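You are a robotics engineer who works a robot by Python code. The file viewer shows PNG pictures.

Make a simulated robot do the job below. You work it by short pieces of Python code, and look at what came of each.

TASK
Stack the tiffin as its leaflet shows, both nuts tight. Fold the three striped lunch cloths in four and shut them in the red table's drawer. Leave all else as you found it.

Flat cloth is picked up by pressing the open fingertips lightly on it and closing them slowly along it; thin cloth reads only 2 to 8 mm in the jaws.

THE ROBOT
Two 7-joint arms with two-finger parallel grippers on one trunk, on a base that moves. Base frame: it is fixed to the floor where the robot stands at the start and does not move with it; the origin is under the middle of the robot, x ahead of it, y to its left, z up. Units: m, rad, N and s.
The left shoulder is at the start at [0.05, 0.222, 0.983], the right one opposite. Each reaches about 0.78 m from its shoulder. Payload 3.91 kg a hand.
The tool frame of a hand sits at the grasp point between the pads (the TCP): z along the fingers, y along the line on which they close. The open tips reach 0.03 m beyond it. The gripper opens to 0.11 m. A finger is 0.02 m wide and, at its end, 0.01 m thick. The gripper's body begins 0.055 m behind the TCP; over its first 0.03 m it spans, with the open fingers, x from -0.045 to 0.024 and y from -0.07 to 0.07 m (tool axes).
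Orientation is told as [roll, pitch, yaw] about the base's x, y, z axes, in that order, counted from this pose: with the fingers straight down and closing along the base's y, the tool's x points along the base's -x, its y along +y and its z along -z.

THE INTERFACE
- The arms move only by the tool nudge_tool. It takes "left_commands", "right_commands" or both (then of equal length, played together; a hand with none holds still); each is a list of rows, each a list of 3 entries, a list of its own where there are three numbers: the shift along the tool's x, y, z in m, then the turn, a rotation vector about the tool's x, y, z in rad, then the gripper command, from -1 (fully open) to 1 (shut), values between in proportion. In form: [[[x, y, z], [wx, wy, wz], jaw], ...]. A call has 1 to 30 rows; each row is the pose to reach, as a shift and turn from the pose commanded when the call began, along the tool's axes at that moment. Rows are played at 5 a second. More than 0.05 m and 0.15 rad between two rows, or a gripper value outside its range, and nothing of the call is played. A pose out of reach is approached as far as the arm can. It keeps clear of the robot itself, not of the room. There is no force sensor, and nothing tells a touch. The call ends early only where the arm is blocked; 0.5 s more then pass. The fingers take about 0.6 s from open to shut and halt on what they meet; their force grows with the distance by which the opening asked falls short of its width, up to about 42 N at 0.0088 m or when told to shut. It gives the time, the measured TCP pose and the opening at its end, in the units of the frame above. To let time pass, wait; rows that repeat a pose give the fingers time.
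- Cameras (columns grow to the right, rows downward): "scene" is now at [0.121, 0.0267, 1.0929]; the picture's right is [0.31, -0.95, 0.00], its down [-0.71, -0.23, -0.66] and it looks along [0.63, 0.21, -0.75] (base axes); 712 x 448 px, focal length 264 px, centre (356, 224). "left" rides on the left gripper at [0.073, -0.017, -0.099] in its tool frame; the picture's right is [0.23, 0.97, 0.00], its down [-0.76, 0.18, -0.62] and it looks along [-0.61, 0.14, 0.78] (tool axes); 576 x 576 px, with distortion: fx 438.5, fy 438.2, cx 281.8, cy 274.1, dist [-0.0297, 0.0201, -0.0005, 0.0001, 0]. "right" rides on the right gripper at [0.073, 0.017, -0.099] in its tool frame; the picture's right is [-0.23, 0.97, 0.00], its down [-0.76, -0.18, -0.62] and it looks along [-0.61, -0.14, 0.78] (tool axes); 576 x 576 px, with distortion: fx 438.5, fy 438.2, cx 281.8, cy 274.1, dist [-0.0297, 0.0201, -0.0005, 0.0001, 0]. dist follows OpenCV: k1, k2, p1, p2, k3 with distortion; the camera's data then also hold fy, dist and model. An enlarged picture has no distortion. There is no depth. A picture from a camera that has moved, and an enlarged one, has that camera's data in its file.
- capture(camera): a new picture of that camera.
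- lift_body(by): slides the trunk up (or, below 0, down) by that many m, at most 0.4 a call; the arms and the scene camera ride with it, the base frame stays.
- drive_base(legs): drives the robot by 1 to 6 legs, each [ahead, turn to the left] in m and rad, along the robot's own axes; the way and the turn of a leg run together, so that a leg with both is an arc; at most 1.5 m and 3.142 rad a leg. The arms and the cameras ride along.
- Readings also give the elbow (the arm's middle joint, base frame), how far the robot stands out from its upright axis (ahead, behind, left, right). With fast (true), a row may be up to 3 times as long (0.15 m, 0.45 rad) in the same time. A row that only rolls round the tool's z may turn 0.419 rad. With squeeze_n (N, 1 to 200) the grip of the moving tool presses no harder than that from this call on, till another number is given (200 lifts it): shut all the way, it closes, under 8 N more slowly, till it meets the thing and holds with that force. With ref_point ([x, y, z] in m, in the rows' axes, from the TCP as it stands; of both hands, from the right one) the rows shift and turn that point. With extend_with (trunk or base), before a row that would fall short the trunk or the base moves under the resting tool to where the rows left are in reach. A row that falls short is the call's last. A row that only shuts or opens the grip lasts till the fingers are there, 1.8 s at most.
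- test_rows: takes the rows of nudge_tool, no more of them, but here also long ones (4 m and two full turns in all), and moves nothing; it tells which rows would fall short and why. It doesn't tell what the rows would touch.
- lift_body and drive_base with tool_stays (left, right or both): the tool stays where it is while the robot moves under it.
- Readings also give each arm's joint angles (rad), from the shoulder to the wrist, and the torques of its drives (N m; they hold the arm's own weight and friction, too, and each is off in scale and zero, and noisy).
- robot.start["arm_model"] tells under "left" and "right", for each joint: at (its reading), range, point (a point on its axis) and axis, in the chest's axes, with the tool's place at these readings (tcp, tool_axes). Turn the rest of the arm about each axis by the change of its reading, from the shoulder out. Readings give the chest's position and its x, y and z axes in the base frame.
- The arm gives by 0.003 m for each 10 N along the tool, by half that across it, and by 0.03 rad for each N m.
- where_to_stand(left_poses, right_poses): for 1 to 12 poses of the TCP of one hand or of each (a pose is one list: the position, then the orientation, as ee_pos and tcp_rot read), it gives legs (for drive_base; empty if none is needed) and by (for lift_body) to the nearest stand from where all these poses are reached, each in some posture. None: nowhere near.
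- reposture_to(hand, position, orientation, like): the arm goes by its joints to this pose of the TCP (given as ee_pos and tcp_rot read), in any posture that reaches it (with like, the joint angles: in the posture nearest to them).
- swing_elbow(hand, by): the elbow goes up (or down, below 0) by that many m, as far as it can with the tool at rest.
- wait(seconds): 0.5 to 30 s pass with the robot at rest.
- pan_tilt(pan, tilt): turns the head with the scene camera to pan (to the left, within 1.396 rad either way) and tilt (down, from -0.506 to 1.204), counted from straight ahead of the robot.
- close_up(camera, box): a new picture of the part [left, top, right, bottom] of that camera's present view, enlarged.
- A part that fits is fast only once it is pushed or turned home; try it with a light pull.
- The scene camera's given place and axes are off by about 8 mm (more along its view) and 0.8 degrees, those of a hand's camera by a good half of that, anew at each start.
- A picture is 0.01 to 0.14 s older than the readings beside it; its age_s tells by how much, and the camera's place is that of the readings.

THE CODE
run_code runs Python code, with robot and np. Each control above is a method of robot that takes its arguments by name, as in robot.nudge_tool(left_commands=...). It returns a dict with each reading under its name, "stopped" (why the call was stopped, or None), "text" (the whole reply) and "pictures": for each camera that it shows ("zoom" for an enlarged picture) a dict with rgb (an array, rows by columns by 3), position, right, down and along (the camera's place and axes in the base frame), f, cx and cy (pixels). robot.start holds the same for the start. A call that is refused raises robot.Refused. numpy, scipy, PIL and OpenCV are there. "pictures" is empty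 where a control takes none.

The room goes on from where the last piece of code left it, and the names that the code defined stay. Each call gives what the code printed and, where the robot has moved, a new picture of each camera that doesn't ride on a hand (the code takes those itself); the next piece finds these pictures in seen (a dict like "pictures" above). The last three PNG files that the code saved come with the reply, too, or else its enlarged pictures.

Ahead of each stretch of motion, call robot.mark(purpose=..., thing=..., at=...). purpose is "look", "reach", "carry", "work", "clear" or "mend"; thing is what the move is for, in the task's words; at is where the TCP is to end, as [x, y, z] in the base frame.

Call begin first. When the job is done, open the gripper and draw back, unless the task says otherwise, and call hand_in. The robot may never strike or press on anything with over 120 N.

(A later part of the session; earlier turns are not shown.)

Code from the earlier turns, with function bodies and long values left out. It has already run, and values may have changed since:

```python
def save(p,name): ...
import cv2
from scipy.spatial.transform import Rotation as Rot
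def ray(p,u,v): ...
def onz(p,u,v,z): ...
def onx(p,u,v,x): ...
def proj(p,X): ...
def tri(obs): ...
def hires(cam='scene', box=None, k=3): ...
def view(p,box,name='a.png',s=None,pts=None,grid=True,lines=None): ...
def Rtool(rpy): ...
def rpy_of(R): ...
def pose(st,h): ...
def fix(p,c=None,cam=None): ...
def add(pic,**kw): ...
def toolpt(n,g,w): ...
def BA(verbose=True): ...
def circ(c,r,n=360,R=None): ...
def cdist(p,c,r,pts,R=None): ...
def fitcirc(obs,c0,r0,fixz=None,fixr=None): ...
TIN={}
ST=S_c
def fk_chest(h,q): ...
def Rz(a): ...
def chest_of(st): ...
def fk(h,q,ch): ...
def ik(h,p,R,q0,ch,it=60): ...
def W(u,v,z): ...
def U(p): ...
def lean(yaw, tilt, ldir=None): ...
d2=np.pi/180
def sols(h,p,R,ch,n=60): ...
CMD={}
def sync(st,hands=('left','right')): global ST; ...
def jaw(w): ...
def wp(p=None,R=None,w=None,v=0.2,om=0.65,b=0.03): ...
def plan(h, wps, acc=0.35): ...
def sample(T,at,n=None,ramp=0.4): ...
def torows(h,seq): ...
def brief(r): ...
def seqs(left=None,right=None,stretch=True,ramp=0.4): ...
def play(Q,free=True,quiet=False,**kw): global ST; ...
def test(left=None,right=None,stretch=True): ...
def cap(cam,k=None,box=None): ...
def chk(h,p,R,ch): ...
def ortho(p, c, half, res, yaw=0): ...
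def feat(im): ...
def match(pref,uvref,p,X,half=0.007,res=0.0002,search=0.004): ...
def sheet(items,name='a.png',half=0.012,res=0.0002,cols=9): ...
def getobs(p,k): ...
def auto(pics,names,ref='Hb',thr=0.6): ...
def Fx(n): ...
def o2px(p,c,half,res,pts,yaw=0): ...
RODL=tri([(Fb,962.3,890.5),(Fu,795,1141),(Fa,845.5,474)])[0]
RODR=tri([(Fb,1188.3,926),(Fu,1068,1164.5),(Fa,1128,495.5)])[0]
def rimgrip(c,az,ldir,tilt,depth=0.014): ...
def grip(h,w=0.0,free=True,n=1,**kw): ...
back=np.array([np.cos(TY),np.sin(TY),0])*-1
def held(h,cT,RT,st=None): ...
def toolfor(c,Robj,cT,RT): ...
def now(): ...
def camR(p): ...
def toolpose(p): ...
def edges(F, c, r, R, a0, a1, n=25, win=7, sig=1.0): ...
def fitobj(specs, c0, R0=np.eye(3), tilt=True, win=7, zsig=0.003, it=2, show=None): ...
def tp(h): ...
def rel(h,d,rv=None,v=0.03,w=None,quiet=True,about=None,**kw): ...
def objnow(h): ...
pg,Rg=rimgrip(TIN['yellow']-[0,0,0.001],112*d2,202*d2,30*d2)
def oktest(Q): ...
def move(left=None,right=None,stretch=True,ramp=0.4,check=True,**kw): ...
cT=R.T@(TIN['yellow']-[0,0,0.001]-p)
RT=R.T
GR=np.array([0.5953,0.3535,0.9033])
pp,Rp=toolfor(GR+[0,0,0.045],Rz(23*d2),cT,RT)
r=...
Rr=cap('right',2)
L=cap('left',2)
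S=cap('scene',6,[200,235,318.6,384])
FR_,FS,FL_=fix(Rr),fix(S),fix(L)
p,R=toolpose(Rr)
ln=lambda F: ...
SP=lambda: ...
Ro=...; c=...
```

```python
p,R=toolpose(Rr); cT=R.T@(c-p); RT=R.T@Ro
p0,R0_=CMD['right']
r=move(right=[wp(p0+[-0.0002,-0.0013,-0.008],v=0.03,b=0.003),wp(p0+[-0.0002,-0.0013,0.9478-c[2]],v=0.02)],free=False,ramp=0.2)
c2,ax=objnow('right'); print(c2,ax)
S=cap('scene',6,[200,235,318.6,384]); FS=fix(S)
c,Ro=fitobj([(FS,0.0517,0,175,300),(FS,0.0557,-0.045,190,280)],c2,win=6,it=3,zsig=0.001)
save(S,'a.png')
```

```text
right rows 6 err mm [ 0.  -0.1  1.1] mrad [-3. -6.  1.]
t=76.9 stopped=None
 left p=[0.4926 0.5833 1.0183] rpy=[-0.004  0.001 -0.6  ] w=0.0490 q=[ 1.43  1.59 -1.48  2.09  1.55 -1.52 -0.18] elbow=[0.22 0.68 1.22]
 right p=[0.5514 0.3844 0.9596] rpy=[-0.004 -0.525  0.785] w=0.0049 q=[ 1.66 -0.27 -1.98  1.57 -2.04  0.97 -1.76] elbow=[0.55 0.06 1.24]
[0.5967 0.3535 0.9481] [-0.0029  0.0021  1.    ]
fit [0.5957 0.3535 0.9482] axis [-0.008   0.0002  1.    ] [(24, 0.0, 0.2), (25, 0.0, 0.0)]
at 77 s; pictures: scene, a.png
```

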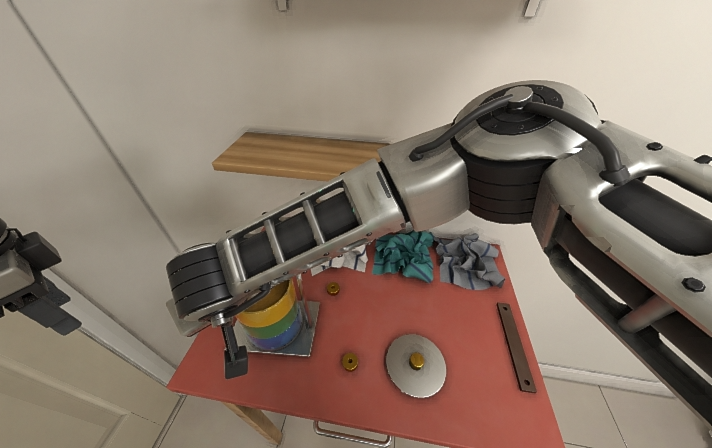

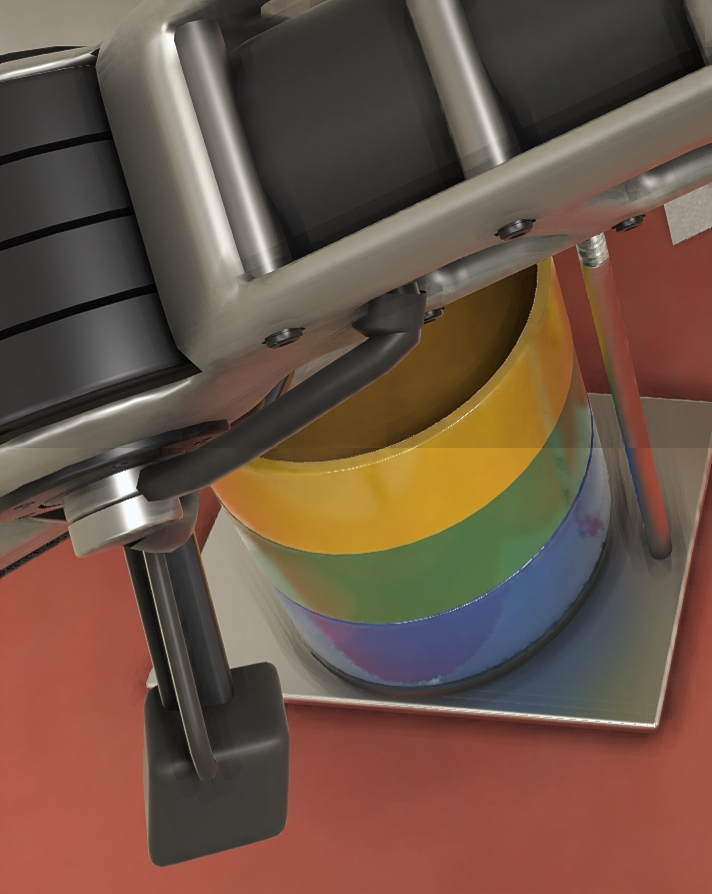

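```python
YE=np.array([0.5955,0.3535,0.9483])
p0=CMD['right'][0]
robot.mark(purpose='clear',thing='yellow tin',at=(p0+[0,0,0.07]).tolist())
r=grip('right',0.028,quiet=True)
KN=np.array([0.5453,0.0643,0.8264]); Rk=lean(0.35,0)
robot.mark(purpose='reach',thing='lid',at=[KN[0],KN[1],0.8425])
r=move(right=[wp(p0+[0,0,0.04],v=0.1,b=0.015),wp(p0+[-0.02,-0.04,0.09],v=0.18,b=0.04),wp([0.535,0.16,1.02],lean(0.45,0.1),0.05,b=0.08),wp([KN[0],KN[1],0.94],Rk,b=0.04),wp([KN[0],KN[1],0.875],v=0.15)])
Rr=cap('right',2); S=cap('scene',6,[200,235,318.6,384]); FR_,FS=fix(Rr),fix(S)
c,Ro=fitobj([(FS,0.0557,0,-40,60),(FS,0.0557,0,100,130),(FS,0.0517,0,140,300)],YE,win=7,zsig=0.001,show=[(FS,'b.png',[0,0,712,800])])
view(Rr,[0,0,1152,850],'a.png',lines=[proj(FR_,circ(KN,0.013,60)).tolist(),proj(FR_,circ(KN-[0,0,0.017],0.0557,60)).tolist()])
```

```text
right rows 16 err mm [ 1.1  0.2 -0.8] mrad [-3.  6.  6.]
t=81.2 stopped=None
 left p=[0.4924 0.5833 1.0184] rpy=[-0.004  0.001 -0.6  ] w=0.0490 q=[ 1.44  1.59 -1.48  2.09  1.55 -1.53 -0.18] elbow=[0.22 0.68 1.22]
 right p=[0.5464 0.0645 0.8742] rpy=[-0.001  0.007  0.356] w=0.0502 q=[ 1.59  0.56 -2.18  2.04 -1.84  1.04 -1.87] elbow=[ 0.54 -0.18  1.22]
fit [0.5963 0.3519 0.949 ] axis [-0.0015 -0.0012  1.    ] [(25, 0.0, 0.1), (24, -0.1, 0.1), (25, 0.0, 0.1)]
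at 81 s; pictures: scene, b.png, a.png
```

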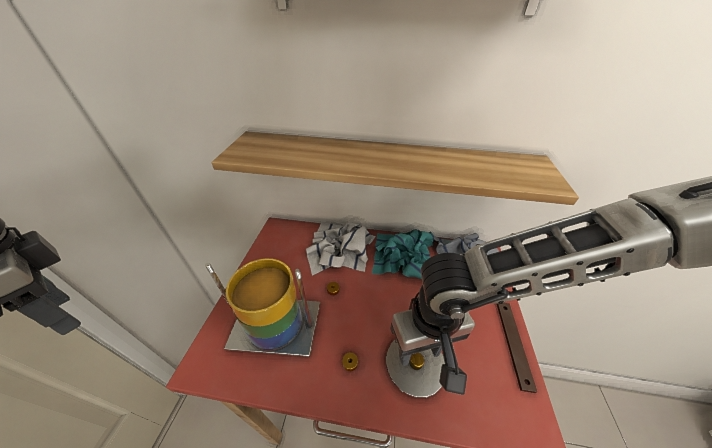

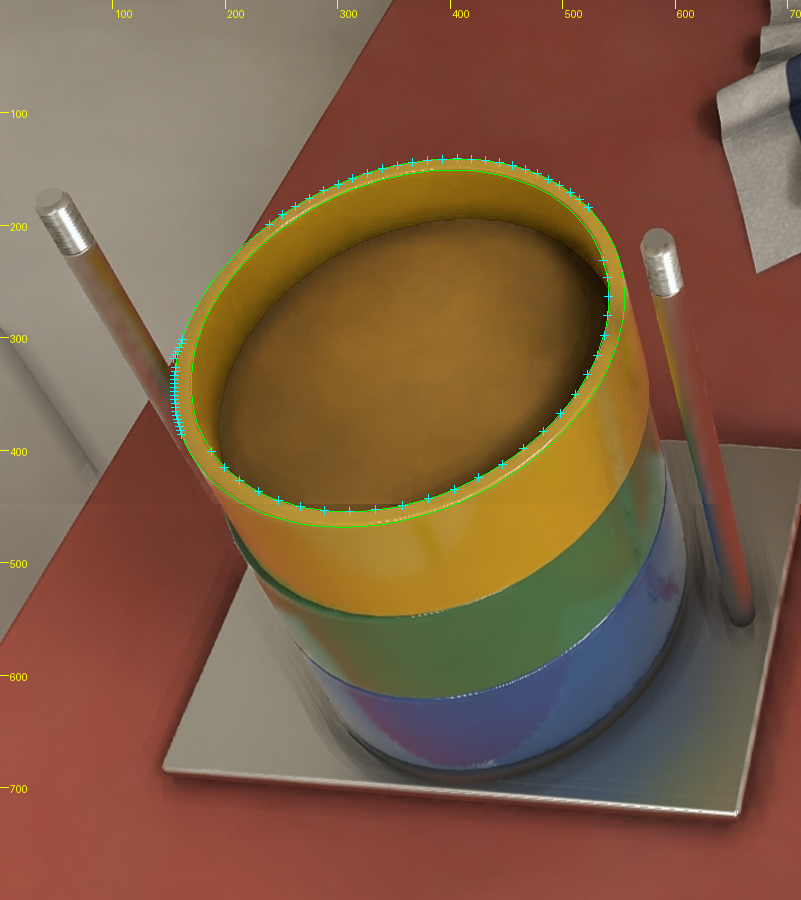

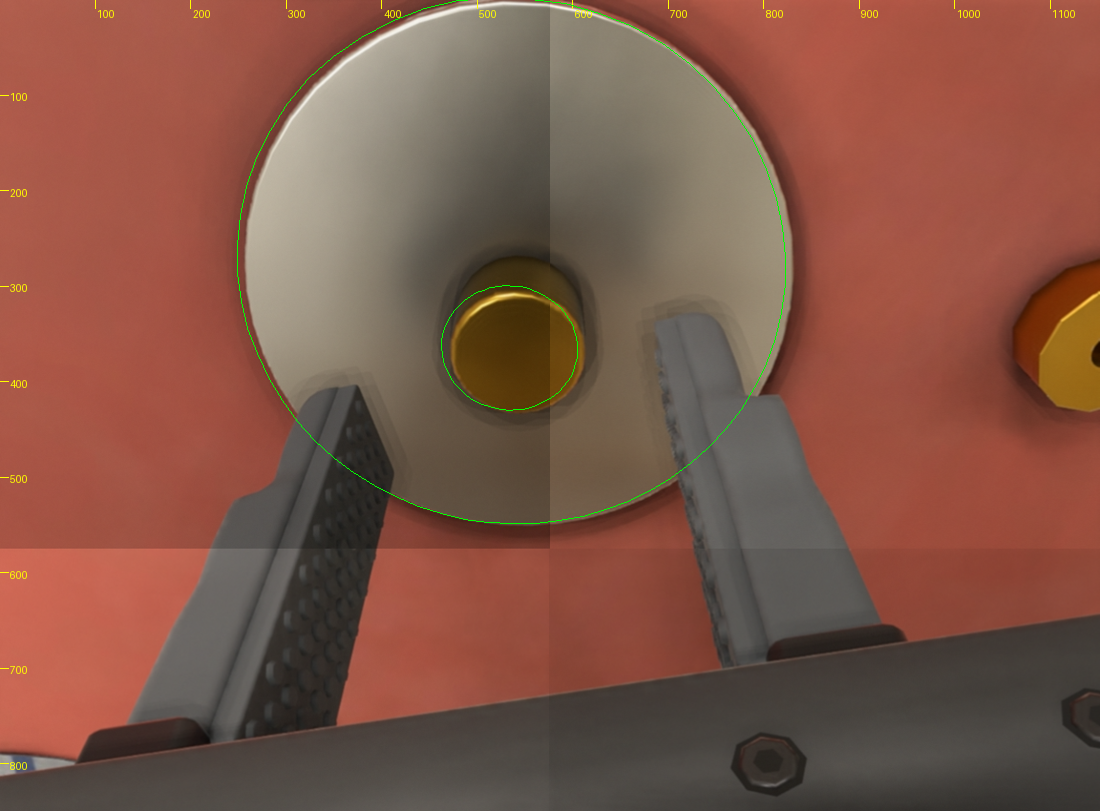

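```python
YE=np.array([0.5964,0.3521,0.9487])
ck,_=fitobj([(FR_,0.0557,0,-15,50),(FR_,0.0557,0,90,300)],KN-[0,0,0.017]+[0,0.0015,0],tilt=False,win=8,zsig=0.002)
p,R=toolpose(Rr); d=np.r_[ck[:2]-p[:2],0.8425-p[2]]; print(d)
pgk=CMD['right'][0]+d
r=move(right=[wp(pgk,Rk,0.04,v=0.08)],quiet=True,free=False)
r=grip('right',0.0,quiet=True,free=False); print(r['right_grip_width'])
assert 0.02<r['right_grip_width']<0.03
cT=np.array([0,0,0.8425-ck[2]]); print(cT)
pp=YE+[0,0,0.003+cT[2]]
robot.mark(purpose='carry',thing='lid',at=pp.tolist())
r=move(right=[wp(pgk+[0,0,0.06],v=0.12,b=0.04),wp([0.56,0.15,1.06],v=0.2,b=0.07),wp([pp[0],pp[1],1.06],lean(0.45,0),v=0.18,b=0.015),wp(pp+[0,0,0.018],v=0.1)])
Rr=cap('right',2); S=cap('scene',6,[200,235,318.6,384]); FR_,FS=fix(Rr),fix(S)
p,R=toolpose(Rr); c=p+R@cT; print(c)
ln=lambda F:[proj(F,circ(c,0.0557,60)).tolist(),proj(F,circ(YE,0.0557,60)).tolist()]
view(Rr,[0,0,1152,850],'a.png',lines=ln(FR_));view(S,[0,0,712,894],'b.png',lines=ln(FS))
```

```text
fit [0.5457 0.066  0.8095] axis [0. 0. 1.] [(24, -0.0, 0.2), (23, 0.2, 0.4)]
[-0.0007 -0.0003 -0.0308]
0.0244
[0.    0.    0.033]
right rows 18 err mm [1.5 0.  0.2] mrad [ 6. -7. -9.]
t=87.3 stopped=None
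 left p=[0.4925 0.5833 1.0184] rpy=[-0.004  0.001 -0.6  ] w=0.0490 q=[ 1.43  1.59 -1.48  2.09  1.55 -1.53 -0.18] elbow=[0.22 0.68 1.22]
 right p=[0.5979 0.3521 1.0029] rpy=[ 0.002 -0.009  0.441] w=0.0244 q=[ 1.69 -0.31 -1.84  1.07 -1.33  1.35 -2.15] elbow=[0.53 0.07 1.25]
[0.598  0.3509 0.9703]
at 87 s; pictures: scene, a.png, b.png
```

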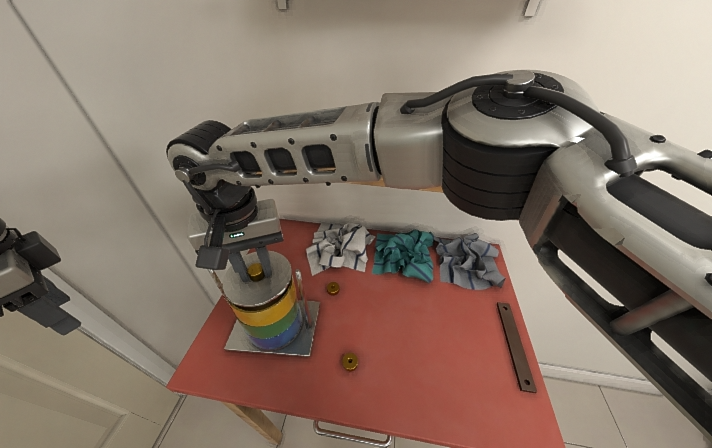

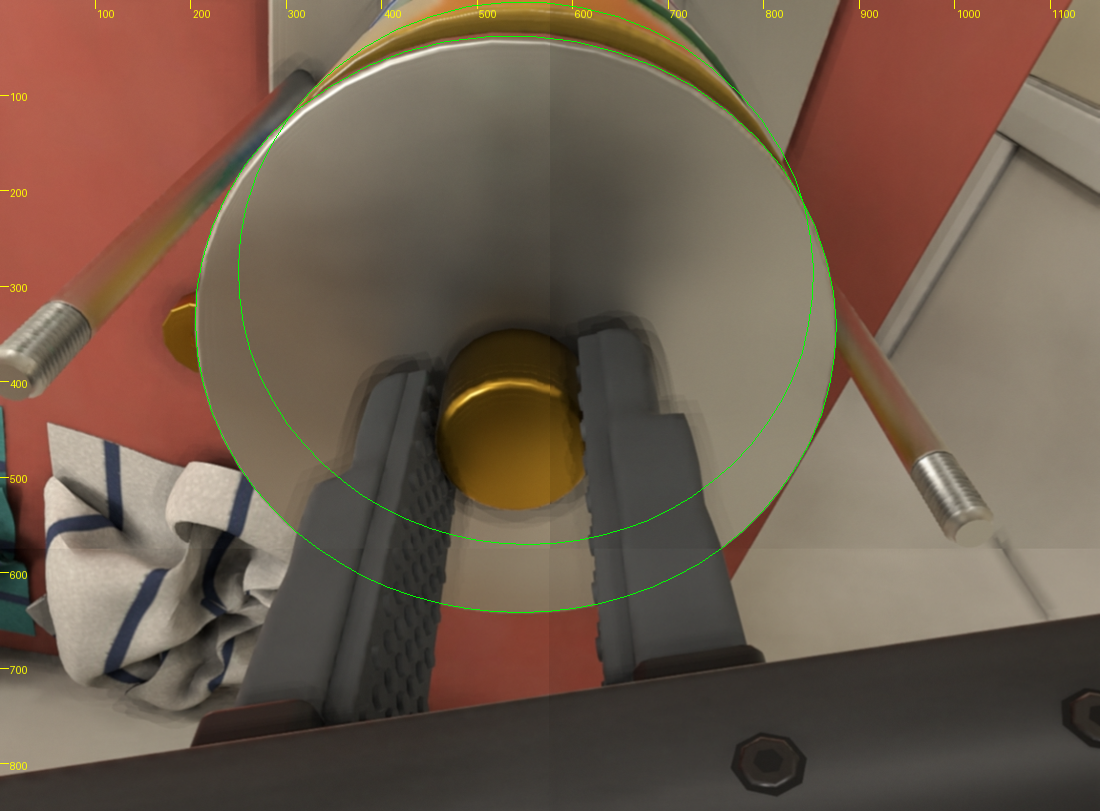

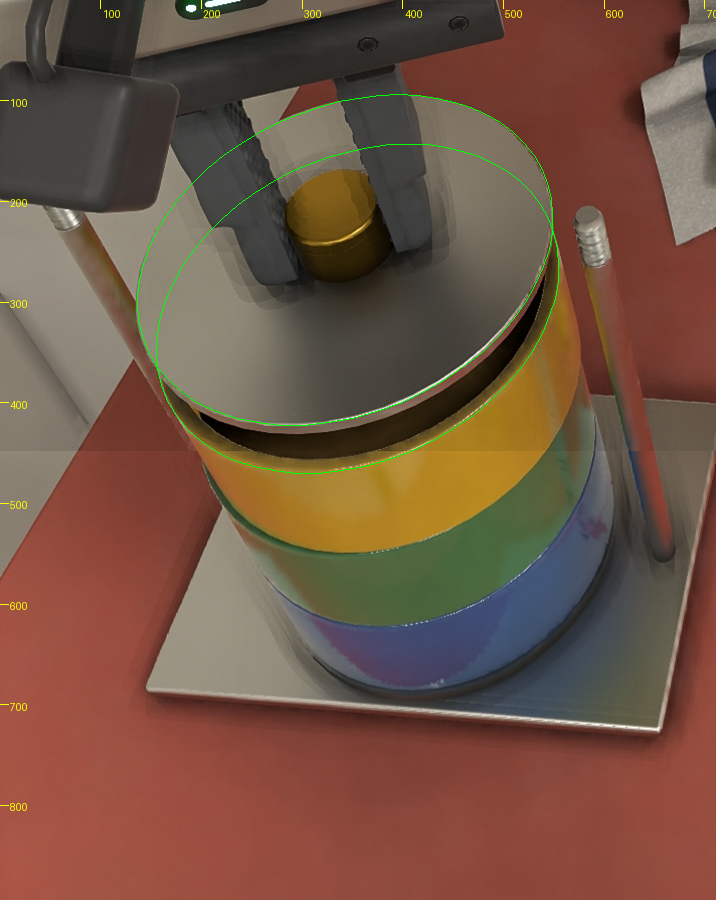

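```python
c,Ro=fitobj([(FR_,0.0557,0,70,150),(FR_,0.0557,0,260,335),(FS,0.0557,0,-60,0),(FS,0.0557,0,75,130),(FS,0.0557,0,190,290)],c,win=5,zsig=0.002)
g1,_=fitobj([(FS,0.0517,0,180,285)],YE,tilt=False,zsig=0.00005,win=4)
d=(g1+YE)/2-c; d[2]=0.9520-c[2]; print(d)
assert np.abs(d[:2]).max()<0.004
p0,R0_=CMD['right']
r=move(right=[wp(p0+[d[0],d[1],-0.007],v=0.03,b=0.003),wp(p0+d,v=0.02)],free=False,ramp=0.2)
Rr=cap('right',2); S=cap('scene',6,[200,235,318.6,384]); FR_,FS=fix(Rr),fix(S)
c,Ro=fitobj([(FR_,0.0557,0,70,150),(FR_,0.0557,0,260,335),(FS,0.0557,0,-60,0),(FS,0.0557,0,75,130),(FS,0.0557,0,190,290)],c+d,win=6,zsig=0.002)
save(S,'a.png')
```

```text
fit [0.5982 0.351  0.9707] axis [0.0105 0.     0.9999] [(25, -1.2, 1.3), (21, 0.2, 0.4), (25, -0.8, 0.8), (24, 1.0, 1.0), (24, 0.3, 0.7)]
fit [0.5964 0.352  0.9487] axis [ 0. -0.  1.] [(24, 0.0, 0.1)]
[-0.0017  0.0011 -0.0187]
right rows 6 err mm [-1.5 -1.5  1.8] mrad [-2.  4.  1.]
t=88.7 stopped=None
 left p=[0.4924 0.5832 1.0185] rpy=[-0.004  0.001 -0.6  ] w=0.0490 q=[ 1.43  1.59 -1.48  2.09  1.55 -1.53 -0.18] elbow=[0.22 0.68 1.22]
 right p=[0.5947 0.3517 0.986 ] rpy=[ 0.002 -0.005  0.442] w=0.0244 q=[ 1.65 -0.32 -1.86  1.07 -1.35  1.33 -2.15] elbow=[0.54 0.08 1.24]
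fit [0.5954 0.3519 0.9525] axis [0.0142 0.006  0.9999] [(24, -0.3, 0.6), (20, -0.3, 0.6), (25, 0.4, 0.4), (24, 0.4, 0.5), (25, -0.0, 0.6)]
at 89 s; pictures: scene, a.png
```

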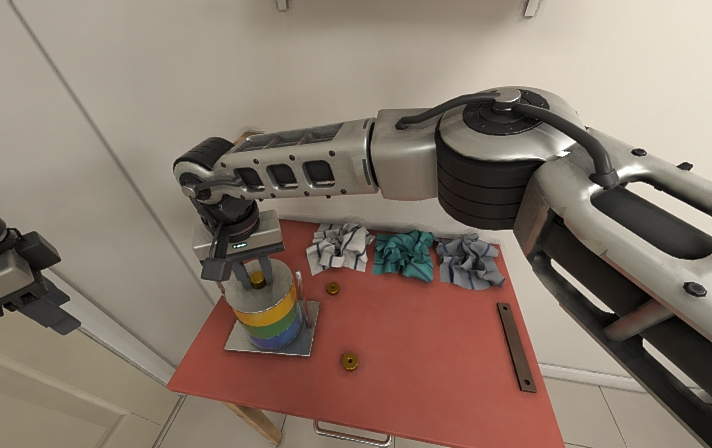

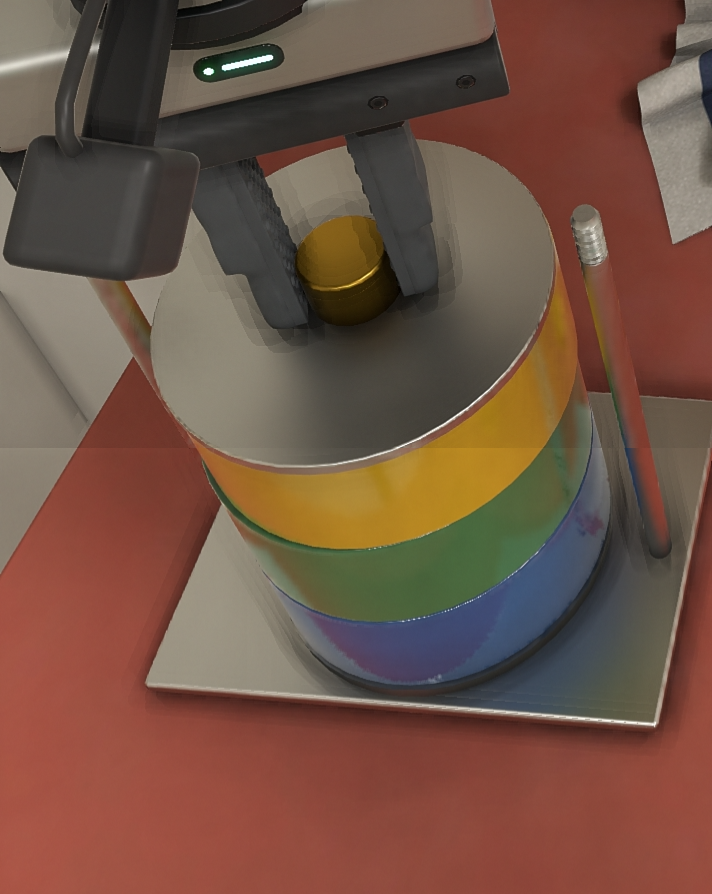

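```python
p0=CMD['right'][0]
robot.mark(purpose='clear',thing='lid',at=(p0+[0,0,0.06]).tolist())
r=grip('right',0.045,quiet=True)
BC=np.array([0.6078,-0.1383,0.807]); byaw=-0.042; Rb_=lean(byaw,0)
robot.mark(purpose='reach',thing='bar',at=[BC[0],BC[1],0.8295])
r=move(right=[wp(p0+[0,0,0.07],v=0.15,b=0.03),wp([0.58,0.18,1.05],lean(0.35,0),b=0.08),wp([BC[0],BC[1],0.93],Rb_,0.05,b=0.05),wp([BC[0],BC[1],0.875],v=0.15)])
Rr=cap('right',2); S=cap('scene',6,[195,235,313.6,384]); FR_,FS=fix(Rr),fix(S)
LID,Ro=fitobj([(FS,0.0557,0,-60,130),(FS,0.0557,0,190,290)],[0.5956,0.352,0.9525],win=6,zsig=0.0005,show=[(FS,'b.png',[0,0,712,800])])
sheet([(FR_,BC,'R')],half=0.1,res=0.0002,cols=1)
S1=S
```

```text
right rows 20 err mm [-1.8  3.1  1.6] mrad [ 6. -1.  2.]
t=93.6 stopped=None
 left p=[0.4924 0.5833 1.0183] rpy=[-0.004  0.001 -0.6  ] w=0.0490 q=[ 1.43  1.59 -1.48  2.09  1.55 -1.53 -0.18] elbow=[0.22 0.68 1.22]
 right p=[ 0.606  -0.1352  0.8766] rpy=[ 0.006 -0.001 -0.04 ] w=0.0499 q=[ 1.59  1.15 -2.15  1.88 -1.74  1.03 -2.24] elbow=[ 0.43 -0.31  1.21]
fit [0.5949 0.3513 0.953 ] axis [ 0.003  -0.0018  1.    ] [(25, 0.0, 0.3), (25, 0.0, 0.3)]
at 94 s; pictures: scene, b.png, a.png
```

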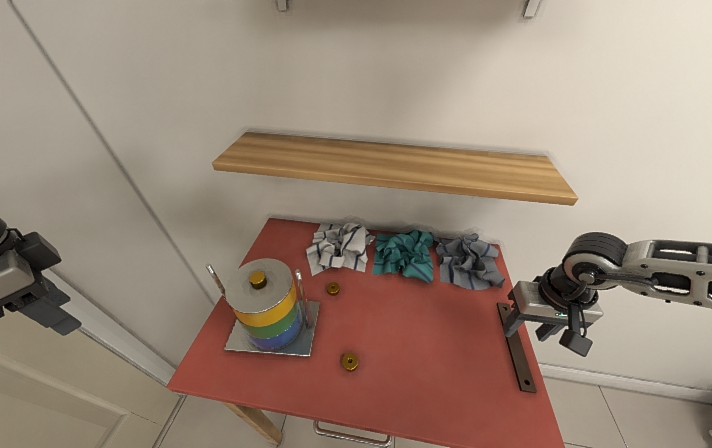

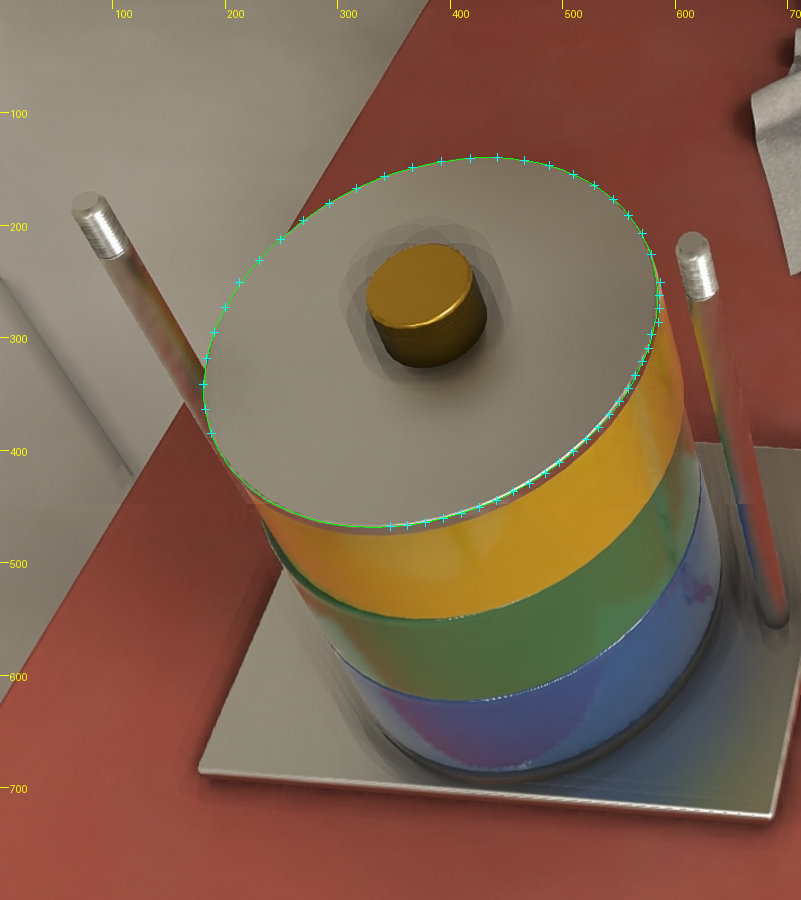

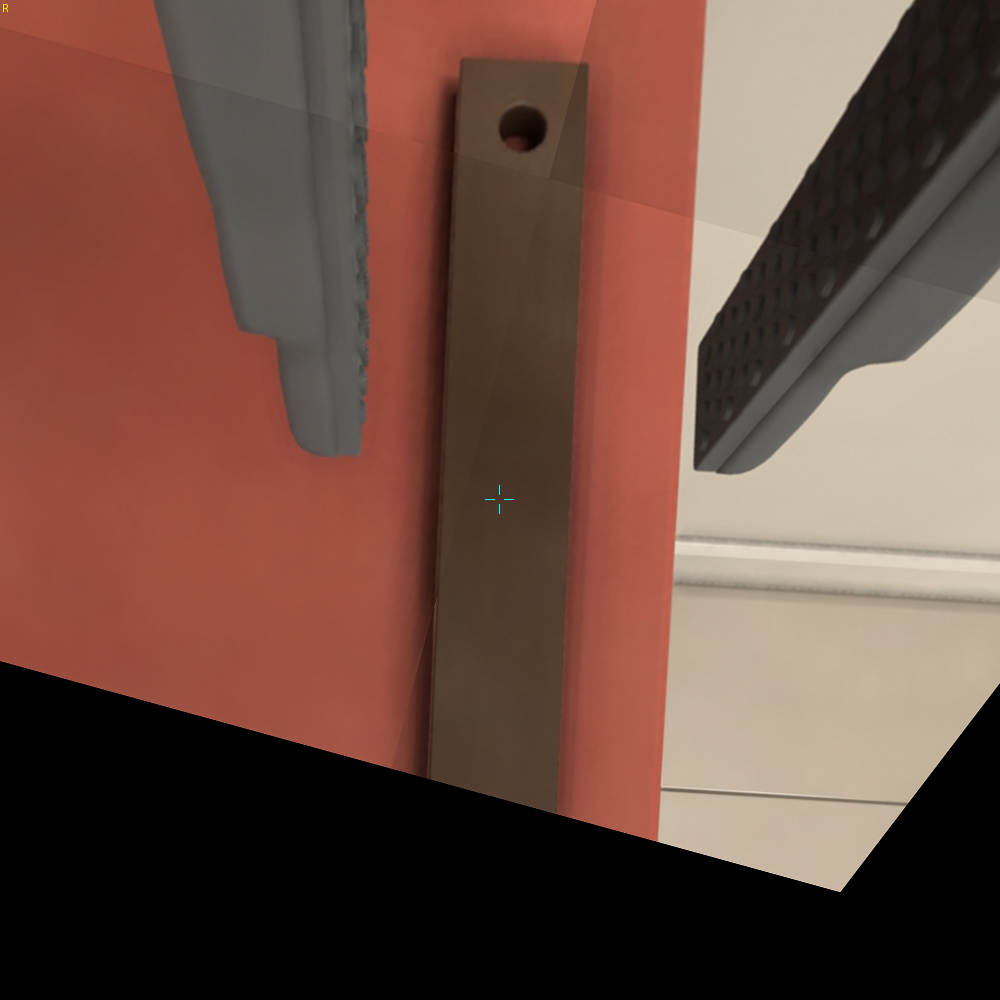

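```python
BC=np.array([0.6083,-0.1397,0.807])
p,R=toolpose(Rr); print(p); zz=(p[2]+ST['right_ee_pos'][2])/2
d=np.r_[BC[:2]-p[:2],0.830-zz]; print(d)
pgk=CMD['right'][0]+d
r=move(right=[wp(pgk+[0,0,0.012],Rb_,0.04,v=0.08,b=0.004),wp(pgk,v=0.04)],quiet=True,free=False)
r=grip('right',0.0,free=False); print(r['right_grip_width'])
assert 0.02<r['right_grip_width']<0.03
RM=(RODL+RODR)/2; ryaw=np.arctan2(*(RODR-RODL)[[1,0]]); print(RM,ryaw)
robot.mark(purpose='carry',thing='bar',at=[RM[0],RM[1],1.0015])
Rp=lean(ryaw,0)
r=move(right=[wp(pgk+[0,0,0.05],v=0.12,b=0.03),wp([0.575,0.06,1.07],lean(-0.85,0),v=0.2,b=0.08),wp([RM[0],RM[1],1.075],Rp,v=0.18,b=0.015),wp([RM[0],RM[1],1.034],v=0.08)])
Rr=cap('right',2); S=cap('scene',6,[195,205,313.6,354]); FR_,FS=fix(Rr),fix(S)
p,R=toolpose(Rr); print(p,rpy_of(R))
save(Rr,'a.png'); view(S,[0,0,712,894],'b.png',s=1.3)
```

```text
[ 0.6065 -0.1373  0.8747]
[ 0.0018 -0.0024 -0.0456]
right rows 1 err mm [ 2.6 -2.2 -1.5] mrad [-1. -1. -8.]
t=96.2 stopped=None
 left p=[0.4924 0.5835 1.0183] rpy=[-0.004  0.001 -0.6  ] w=0.0490 q=[ 1.43  1.59 -1.48  2.09  1.55 -1.53 -0.18] elbow=[0.22 0.68 1.22]
 right p=[ 0.6104 -0.1398  0.8295] rpy=[-0.001 -0.001 -0.05 ] w=0.0247 q=[ 1.48  1.08 -2.16  1.77 -1.78  0.92 -2.23] elbow=[ 0.45 -0.3   1.19]
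0.0247
[0.5948 0.3529 0.9965] -1.543115008542565
right rows 22 err mm [ 3.7 -0.7 -0.6] mrad [-3.  3. -3.]
t=100.9 stopped=None
 left p=[0.4924 0.5833 1.0183] rpy=[-0.004  0.001 -0.6  ] w=0.0490 q=[ 1.44  1.59 -1.48  2.09  1.55 -1.53 -0.18] elbow=[0.22 0.68 1.22]
 right p=[0.5985 0.3522 1.0334] rpy=[-0.003 -0.003 -1.546] w=0.0247 q=[ 1.76 -0.32 -1.84  1.05 -1.25  1.39 -0.19] elbow=[0.53 0.08 1.27]
[0.5989 0.3514 1.0321] [-0.0037 -0.0052 -1.546 ]
at 101 s; pictures: scene, a.png, b.png
```

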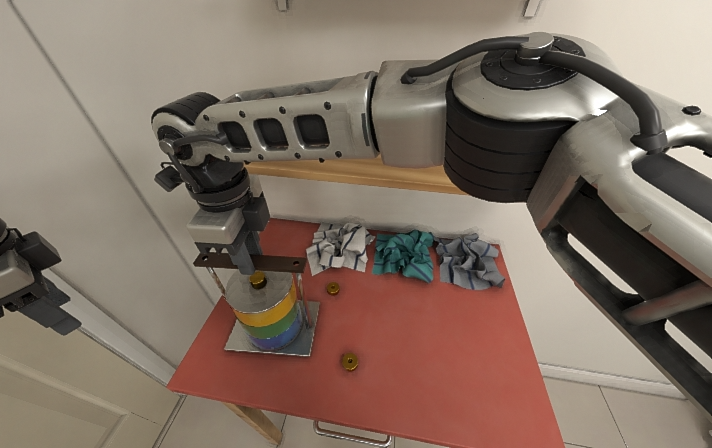

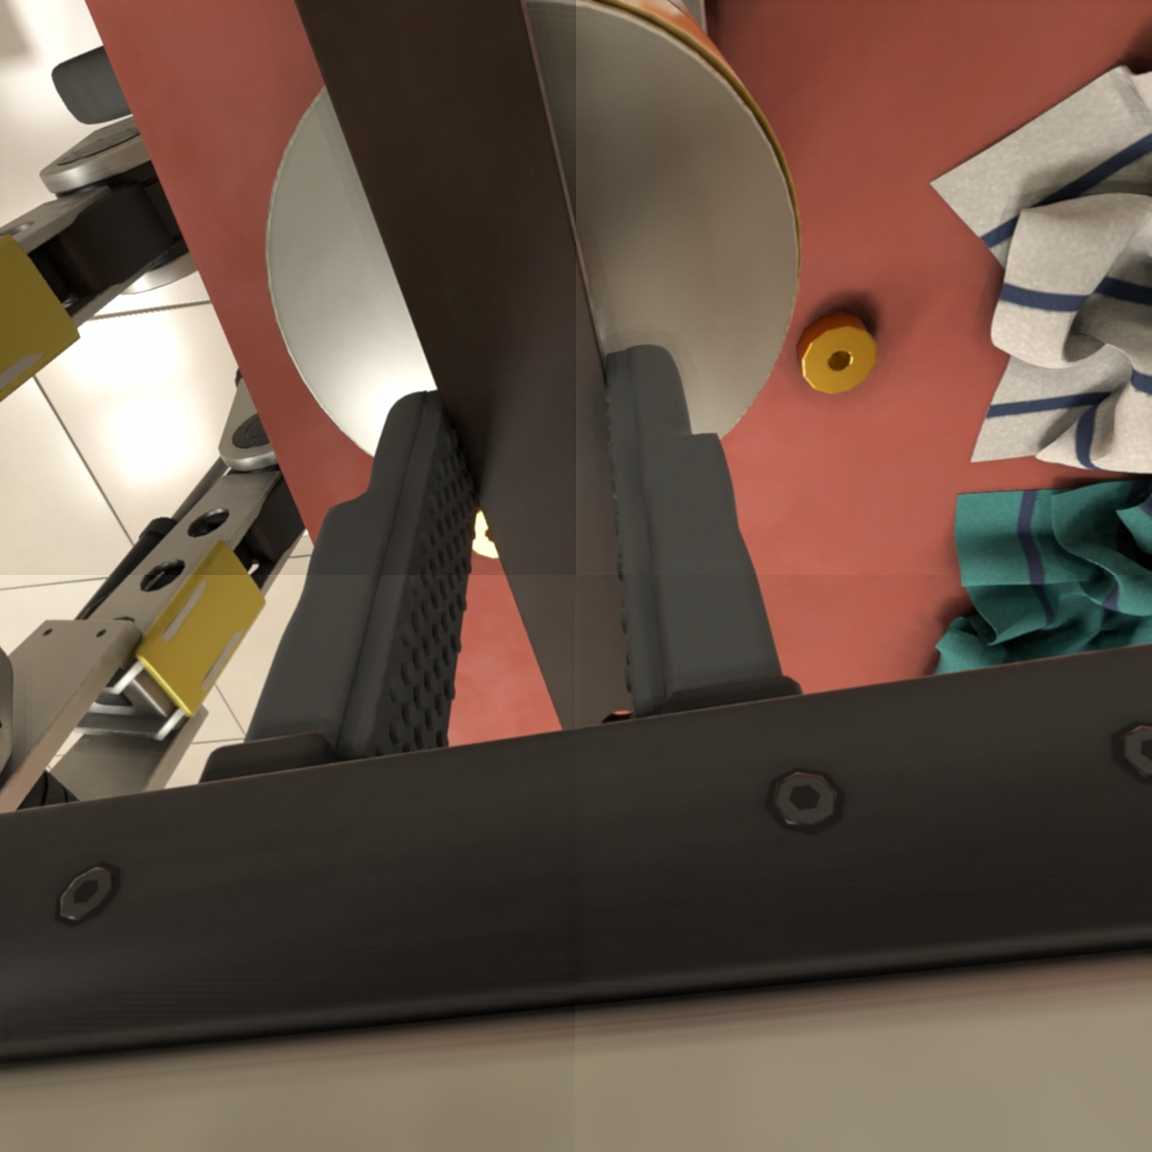

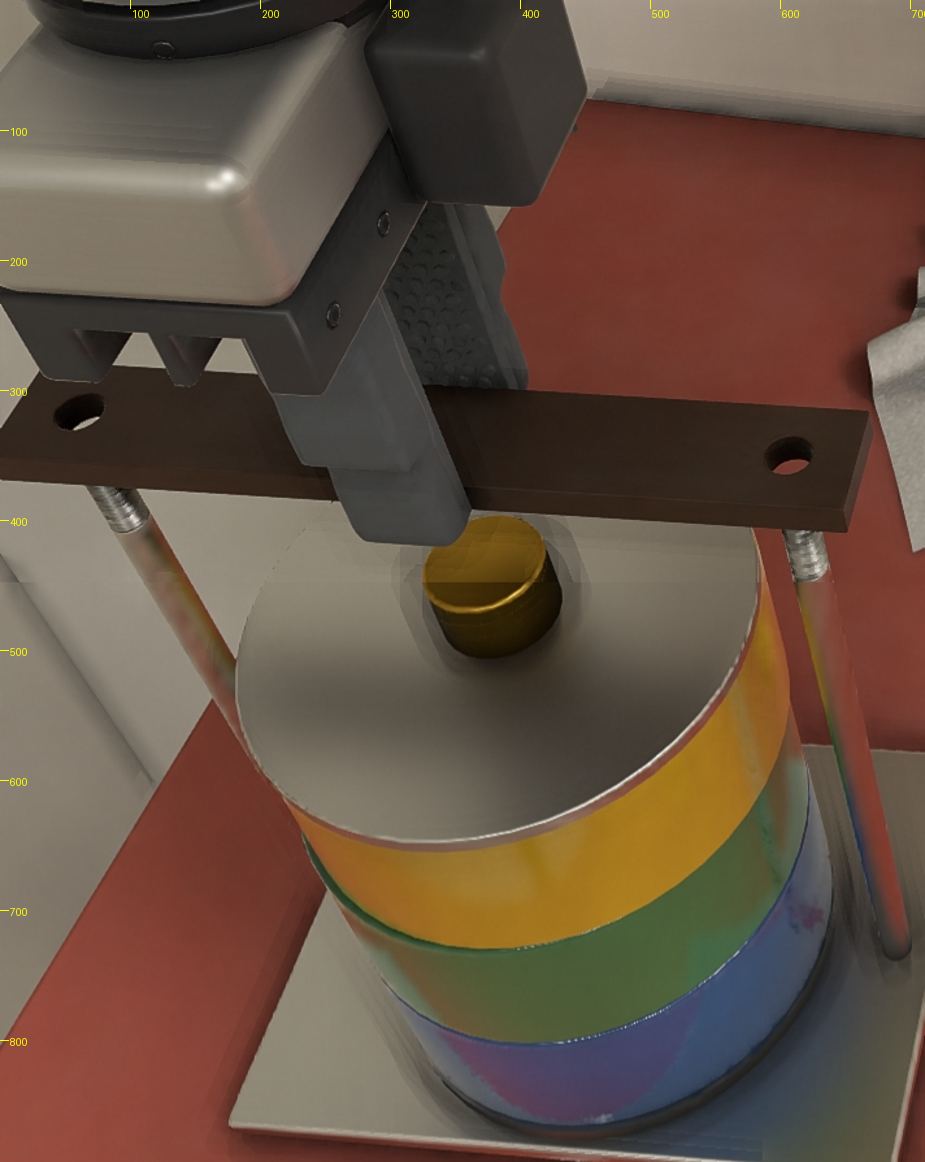

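```python
F1=fix(S1)
tl=onz(F1,78.7,179.6,0.9965); tr=onz(F1,615.1,216.9,0.9965); print('rod tips',tl,tr,np.linalg.norm(tl-tr))
print('thread ends S1',onz(F1,116/1.125,252/1.125,0.98),onz(F1,704/1.125,294/1.125,0.98))
print('thread ends S ',onz(FS,134/1.3,525/1.3,0.98),onz(FS,812/1.3,573/1.3,0.98))
lid2,_=fitobj([(FS,0.0557,0,100,130),(FS,0.0557,0,190,300)],LID,tilt=False,win=4,zsig=0.00005)
for z in (1.008,1.009,1.010,1.011):
    a=onz(FS,60.8,316.9,z); b=onz(FS,606.9,350.4,z); print(z,a,b,np.linalg.norm(a-b))
lid3,_=fitobj([(FR_,0.0557,0,140,225),(FR_,0.0557,0,-50,0)],LID,tilt=False,win=9,zsig=0.001)
for z in (1.009,1.010):
    print(z,'near edge',onz(FR_,297,0,z),onz(FR_,437,388,z),onz(FR_,563,728,z),'far edge',onz(FR_,523,0,z),onz(FR_,603,372,z))
view(S,[0,250,712,500],'a.png',s=1.6,pts=[(60.8,316.9),(606.9,350.4)])
view(S1,[0,130,712,300],'b.png',s=1.6,pts=[(78.7,179.6),(615.1,216.9)])
```

```text
rod tips [0.5924 0.426  0.9965] [0.5956 0.2785 0.9965] 0.14761066007118012
thread ends S1 [0.5901 0.4242 0.98  ] [0.5932 0.2772 0.98  ]
thread ends S  [0.5901 0.4241 0.98  ] [0.5933 0.2776 0.98  ]
fit [0.5955 0.3518 0.953 ] axis [0. 0. 1.] [(25, -0.1, 0.6), (25, -0.2, 1.1)]
1.008 [0.5973 0.4292 1.008 ] [0.6018 0.2807 1.008 ] 0.14856449175273825
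1.009 [0.5965 0.4284 1.009 ] [0.6011 0.2804 1.009 ] 0.14811572540385043
1.01 [0.5958 0.4276 1.01  ] [0.6003 0.28   1.01  ] 0.14766695905496255
1.011 [0.595  0.4268 1.011 ] [0.5995 0.2797 1.011 ] 0.14721819270607472
fit [0.5957 0.3511 0.9525] axis [0. 0. 1.] [(23, -0.0, 0.2), (25, -0.2, 0.5)]
1.009 near edge [0.584  0.4165 1.009 ] [0.5853 0.3639 1.009 ] [0.588  0.2802 1.009 ] far edge [0.6101 0.4111 1.009 ] [0.6109 0.3615 1.009 ]
1.01 near edge [0.5842 0.4165 1.01  ] [0.5855 0.3644 1.01  ] [0.5883 0.2814 1.01  ] far edge [0.6101 0.4112 1.01  ] [0.611  0.3621 1.01  ]
at 101 s; pictures: a.png, b.png
```

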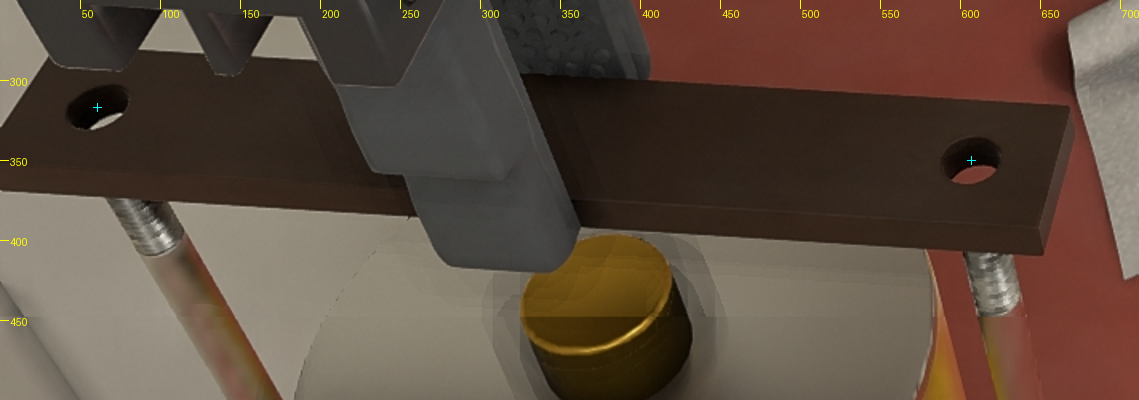

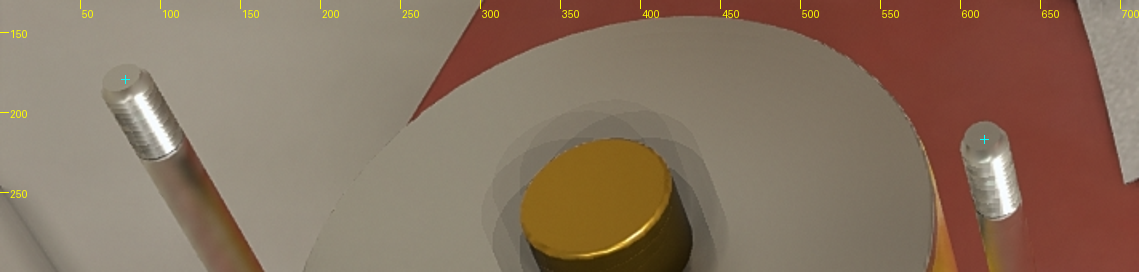

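```python
def track(Fa,uva,Fb,guess,half=26,search=25):
    # template tracking between two enlarged pictures of the same scale
    A=Fa['rgb'].astype(np.float32); B=Fb['rgb'].astype(np.float32)
    T=cv2.getRectSubPix(A,(2*half+1,2*half+1),(float(uva[0]-0.5),float(uva[1]-0.5)))
    I=cv2.getRectSubPix(B,(2*(half+search)+1,)*2,(float(guess[0]-0.5),float(guess[1]-0.5)))
    s=cv2.matchTemplate(I,T,cv2.TM_CCOEFF_NORMED); _,mx,_,(j,i)=cv2.minMaxLoc(s)
    sub=lambda a,b,c:0.5*(a-c)/(a-2*b+c)
    dj=sub(s[i,j-1],s[i,j],s[i,j+1]) if 0<j<s.shape[1]-1 else 0; di=sub(s[i-1,j],s[i,j],s[i+1,j]) if 0<i<s.shape[0]-1 else 0
    return np.array(guess)+[j+dj-search,i+di-search],mx
Sb0=FS
r=rel('right',[-0.004,-0.0014,-0.002],rv=[0,0,-0.007],v=0.02,quiet=False)
Rr=cap('right',2); S=cap('scene',6,[195,205,313.6,354]); FR_,FS=fix(Rr),fix(S)
print(toolpose(Rr)[0])
print('thread ends S ',onz(FS,*track(Sb0,(103,404),FS,(103,404),half=12,search=6)[0],0.98),onz(FS,*track(Sb0,(624.6,441),FS,(624.6,441),half=12,search=6)[0],0.98))
view(S,[0,250,712,500],'a.png',s=1.6,lines=[proj(FS,circ([*t[:2],1.008],0.005,40)).tolist() for t in (tl,tr)])
for z in (1.008,):
    print(z,'near edge',onz(FR_,297,0,z),onz(FR_,437,388,z),onz(FR_,563,728,z),'far edge',onz(FR_,523,0,z),onz(FR_,603,372,z))
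lid3,_=fitobj([(FR_,0.0557,0,140,225),(FR_,0.0557,0,-50,0)],LID,tilt=False,win=9,zsig=0.001)
```

```text
right rows 3 err mm [-0.4 -1.  -1.8] mrad [-1.  1. -1.]
t=101.9 stopped=None
 left p=[0.4924 0.5833 1.0184] rpy=[-0.004  0.001 -0.6  ] w=0.0490 q=[ 1.44  1.59 -1.48  2.09  1.55 -1.53 -0.18] elbow=[0.22 0.68 1.22]
 right p=[0.5941 0.3498 1.0296] rpy=[-0.004 -0.004 -1.554] w=0.0247 q=[ 1.76 -0.31 -1.84  1.08 -1.25  1.38 -0.16] elbow=[0.54 0.07 1.27]
[0.5937 0.3509 1.0293]
thread ends S  [0.5888 0.4254 0.98  ] [0.5922 0.2773 0.98  ]
1.008 near edge [0.5799 0.4162 1.008 ] [0.5808 0.3645 1.008 ] [0.5828 0.2821 1.008 ] far edge [0.6056 0.4107 1.008 ] [0.606  0.3619 1.008 ]
fit [0.595  0.3528 0.9524] axis [0. 0. 1.] [(23, -0.1, 0.2), (25, -0.1, 0.3)]
at 102 s; pictures: scene, a.png
```

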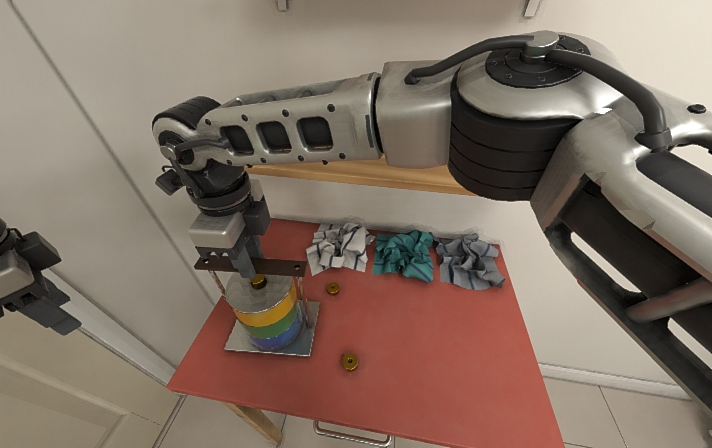

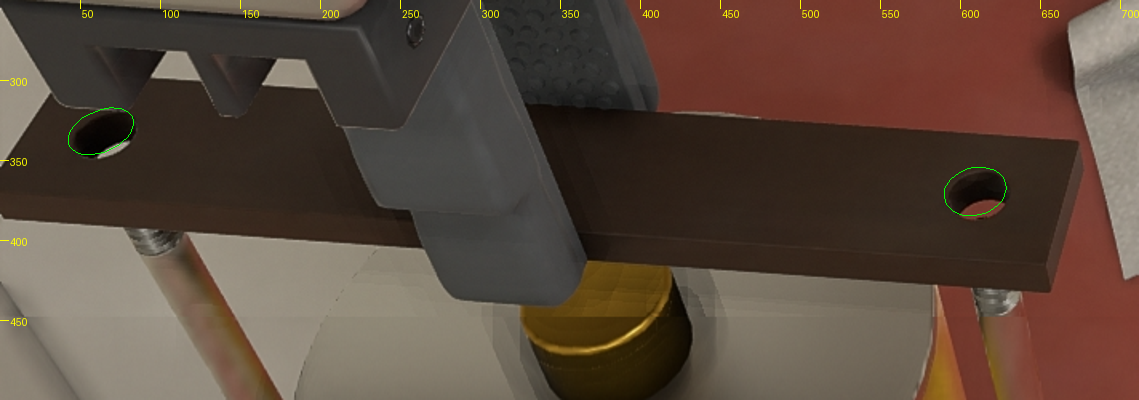

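```python
z0=ST['right_ee_pos'][2]
r=rel('right',[0,0,-0.008],v=0.015,quiet=False)
S=cap('scene',6,[195,205,313.6,354]); view(S,[0,250,712,550],'a.png',s=1.6)
if z0-r['right_ee_pos'][2]>0.0058:
    r=rel('right',[0,0,-0.0205],v=0.025,quiet=False)
    S=cap('scene',6,[195,205,313.6,354]); view(S,[0,250,712,600],'b.png',s=1.6)
```

```text
right rows 4 err mm [ 0.9 -1.4 -4.2] mrad [-1.  1. -1.]
t=103.1 stopped=None
 left p=[0.4925 0.5833 1.0184] rpy=[-0.004  0.001 -0.6  ] w=0.0490 q=[ 1.44  1.59 -1.48  2.09  1.55 -1.53 -0.18] elbow=[0.22 0.68 1.22]
 right p=[0.5954 0.3494 1.0192] rpy=[-0.004 -0.004 -1.554] w=0.0247 q=[ 1.74 -0.31 -1.85  1.08 -1.26  1.36 -0.17] elbow=[0.53 0.07 1.27]
right rows 6 err mm [-0.4 -1.   6.9] mrad [ 2. -2. -1.]
t=104.4 stopped=None
 left p=[0.4917 0.5828 1.0195] rpy=[-0.002 -0.001 -0.6  ] w=0.0490 q=[ 1.44  1.59 -1.49  2.09  1.55 -1.52 -0.18] elbow=[0.22 0.68 1.22]
 right p=[0.5941 0.3498 1.0098] rpy=[-0.001 -0.001 -1.554] w=0.0247 q=[ 1.72 -0.32 -1.87  1.08 -1.27  1.34 -0.16] elbow=[0.54 0.08 1.26]
at 104 s; pictures: scene, a.png, b.png
```

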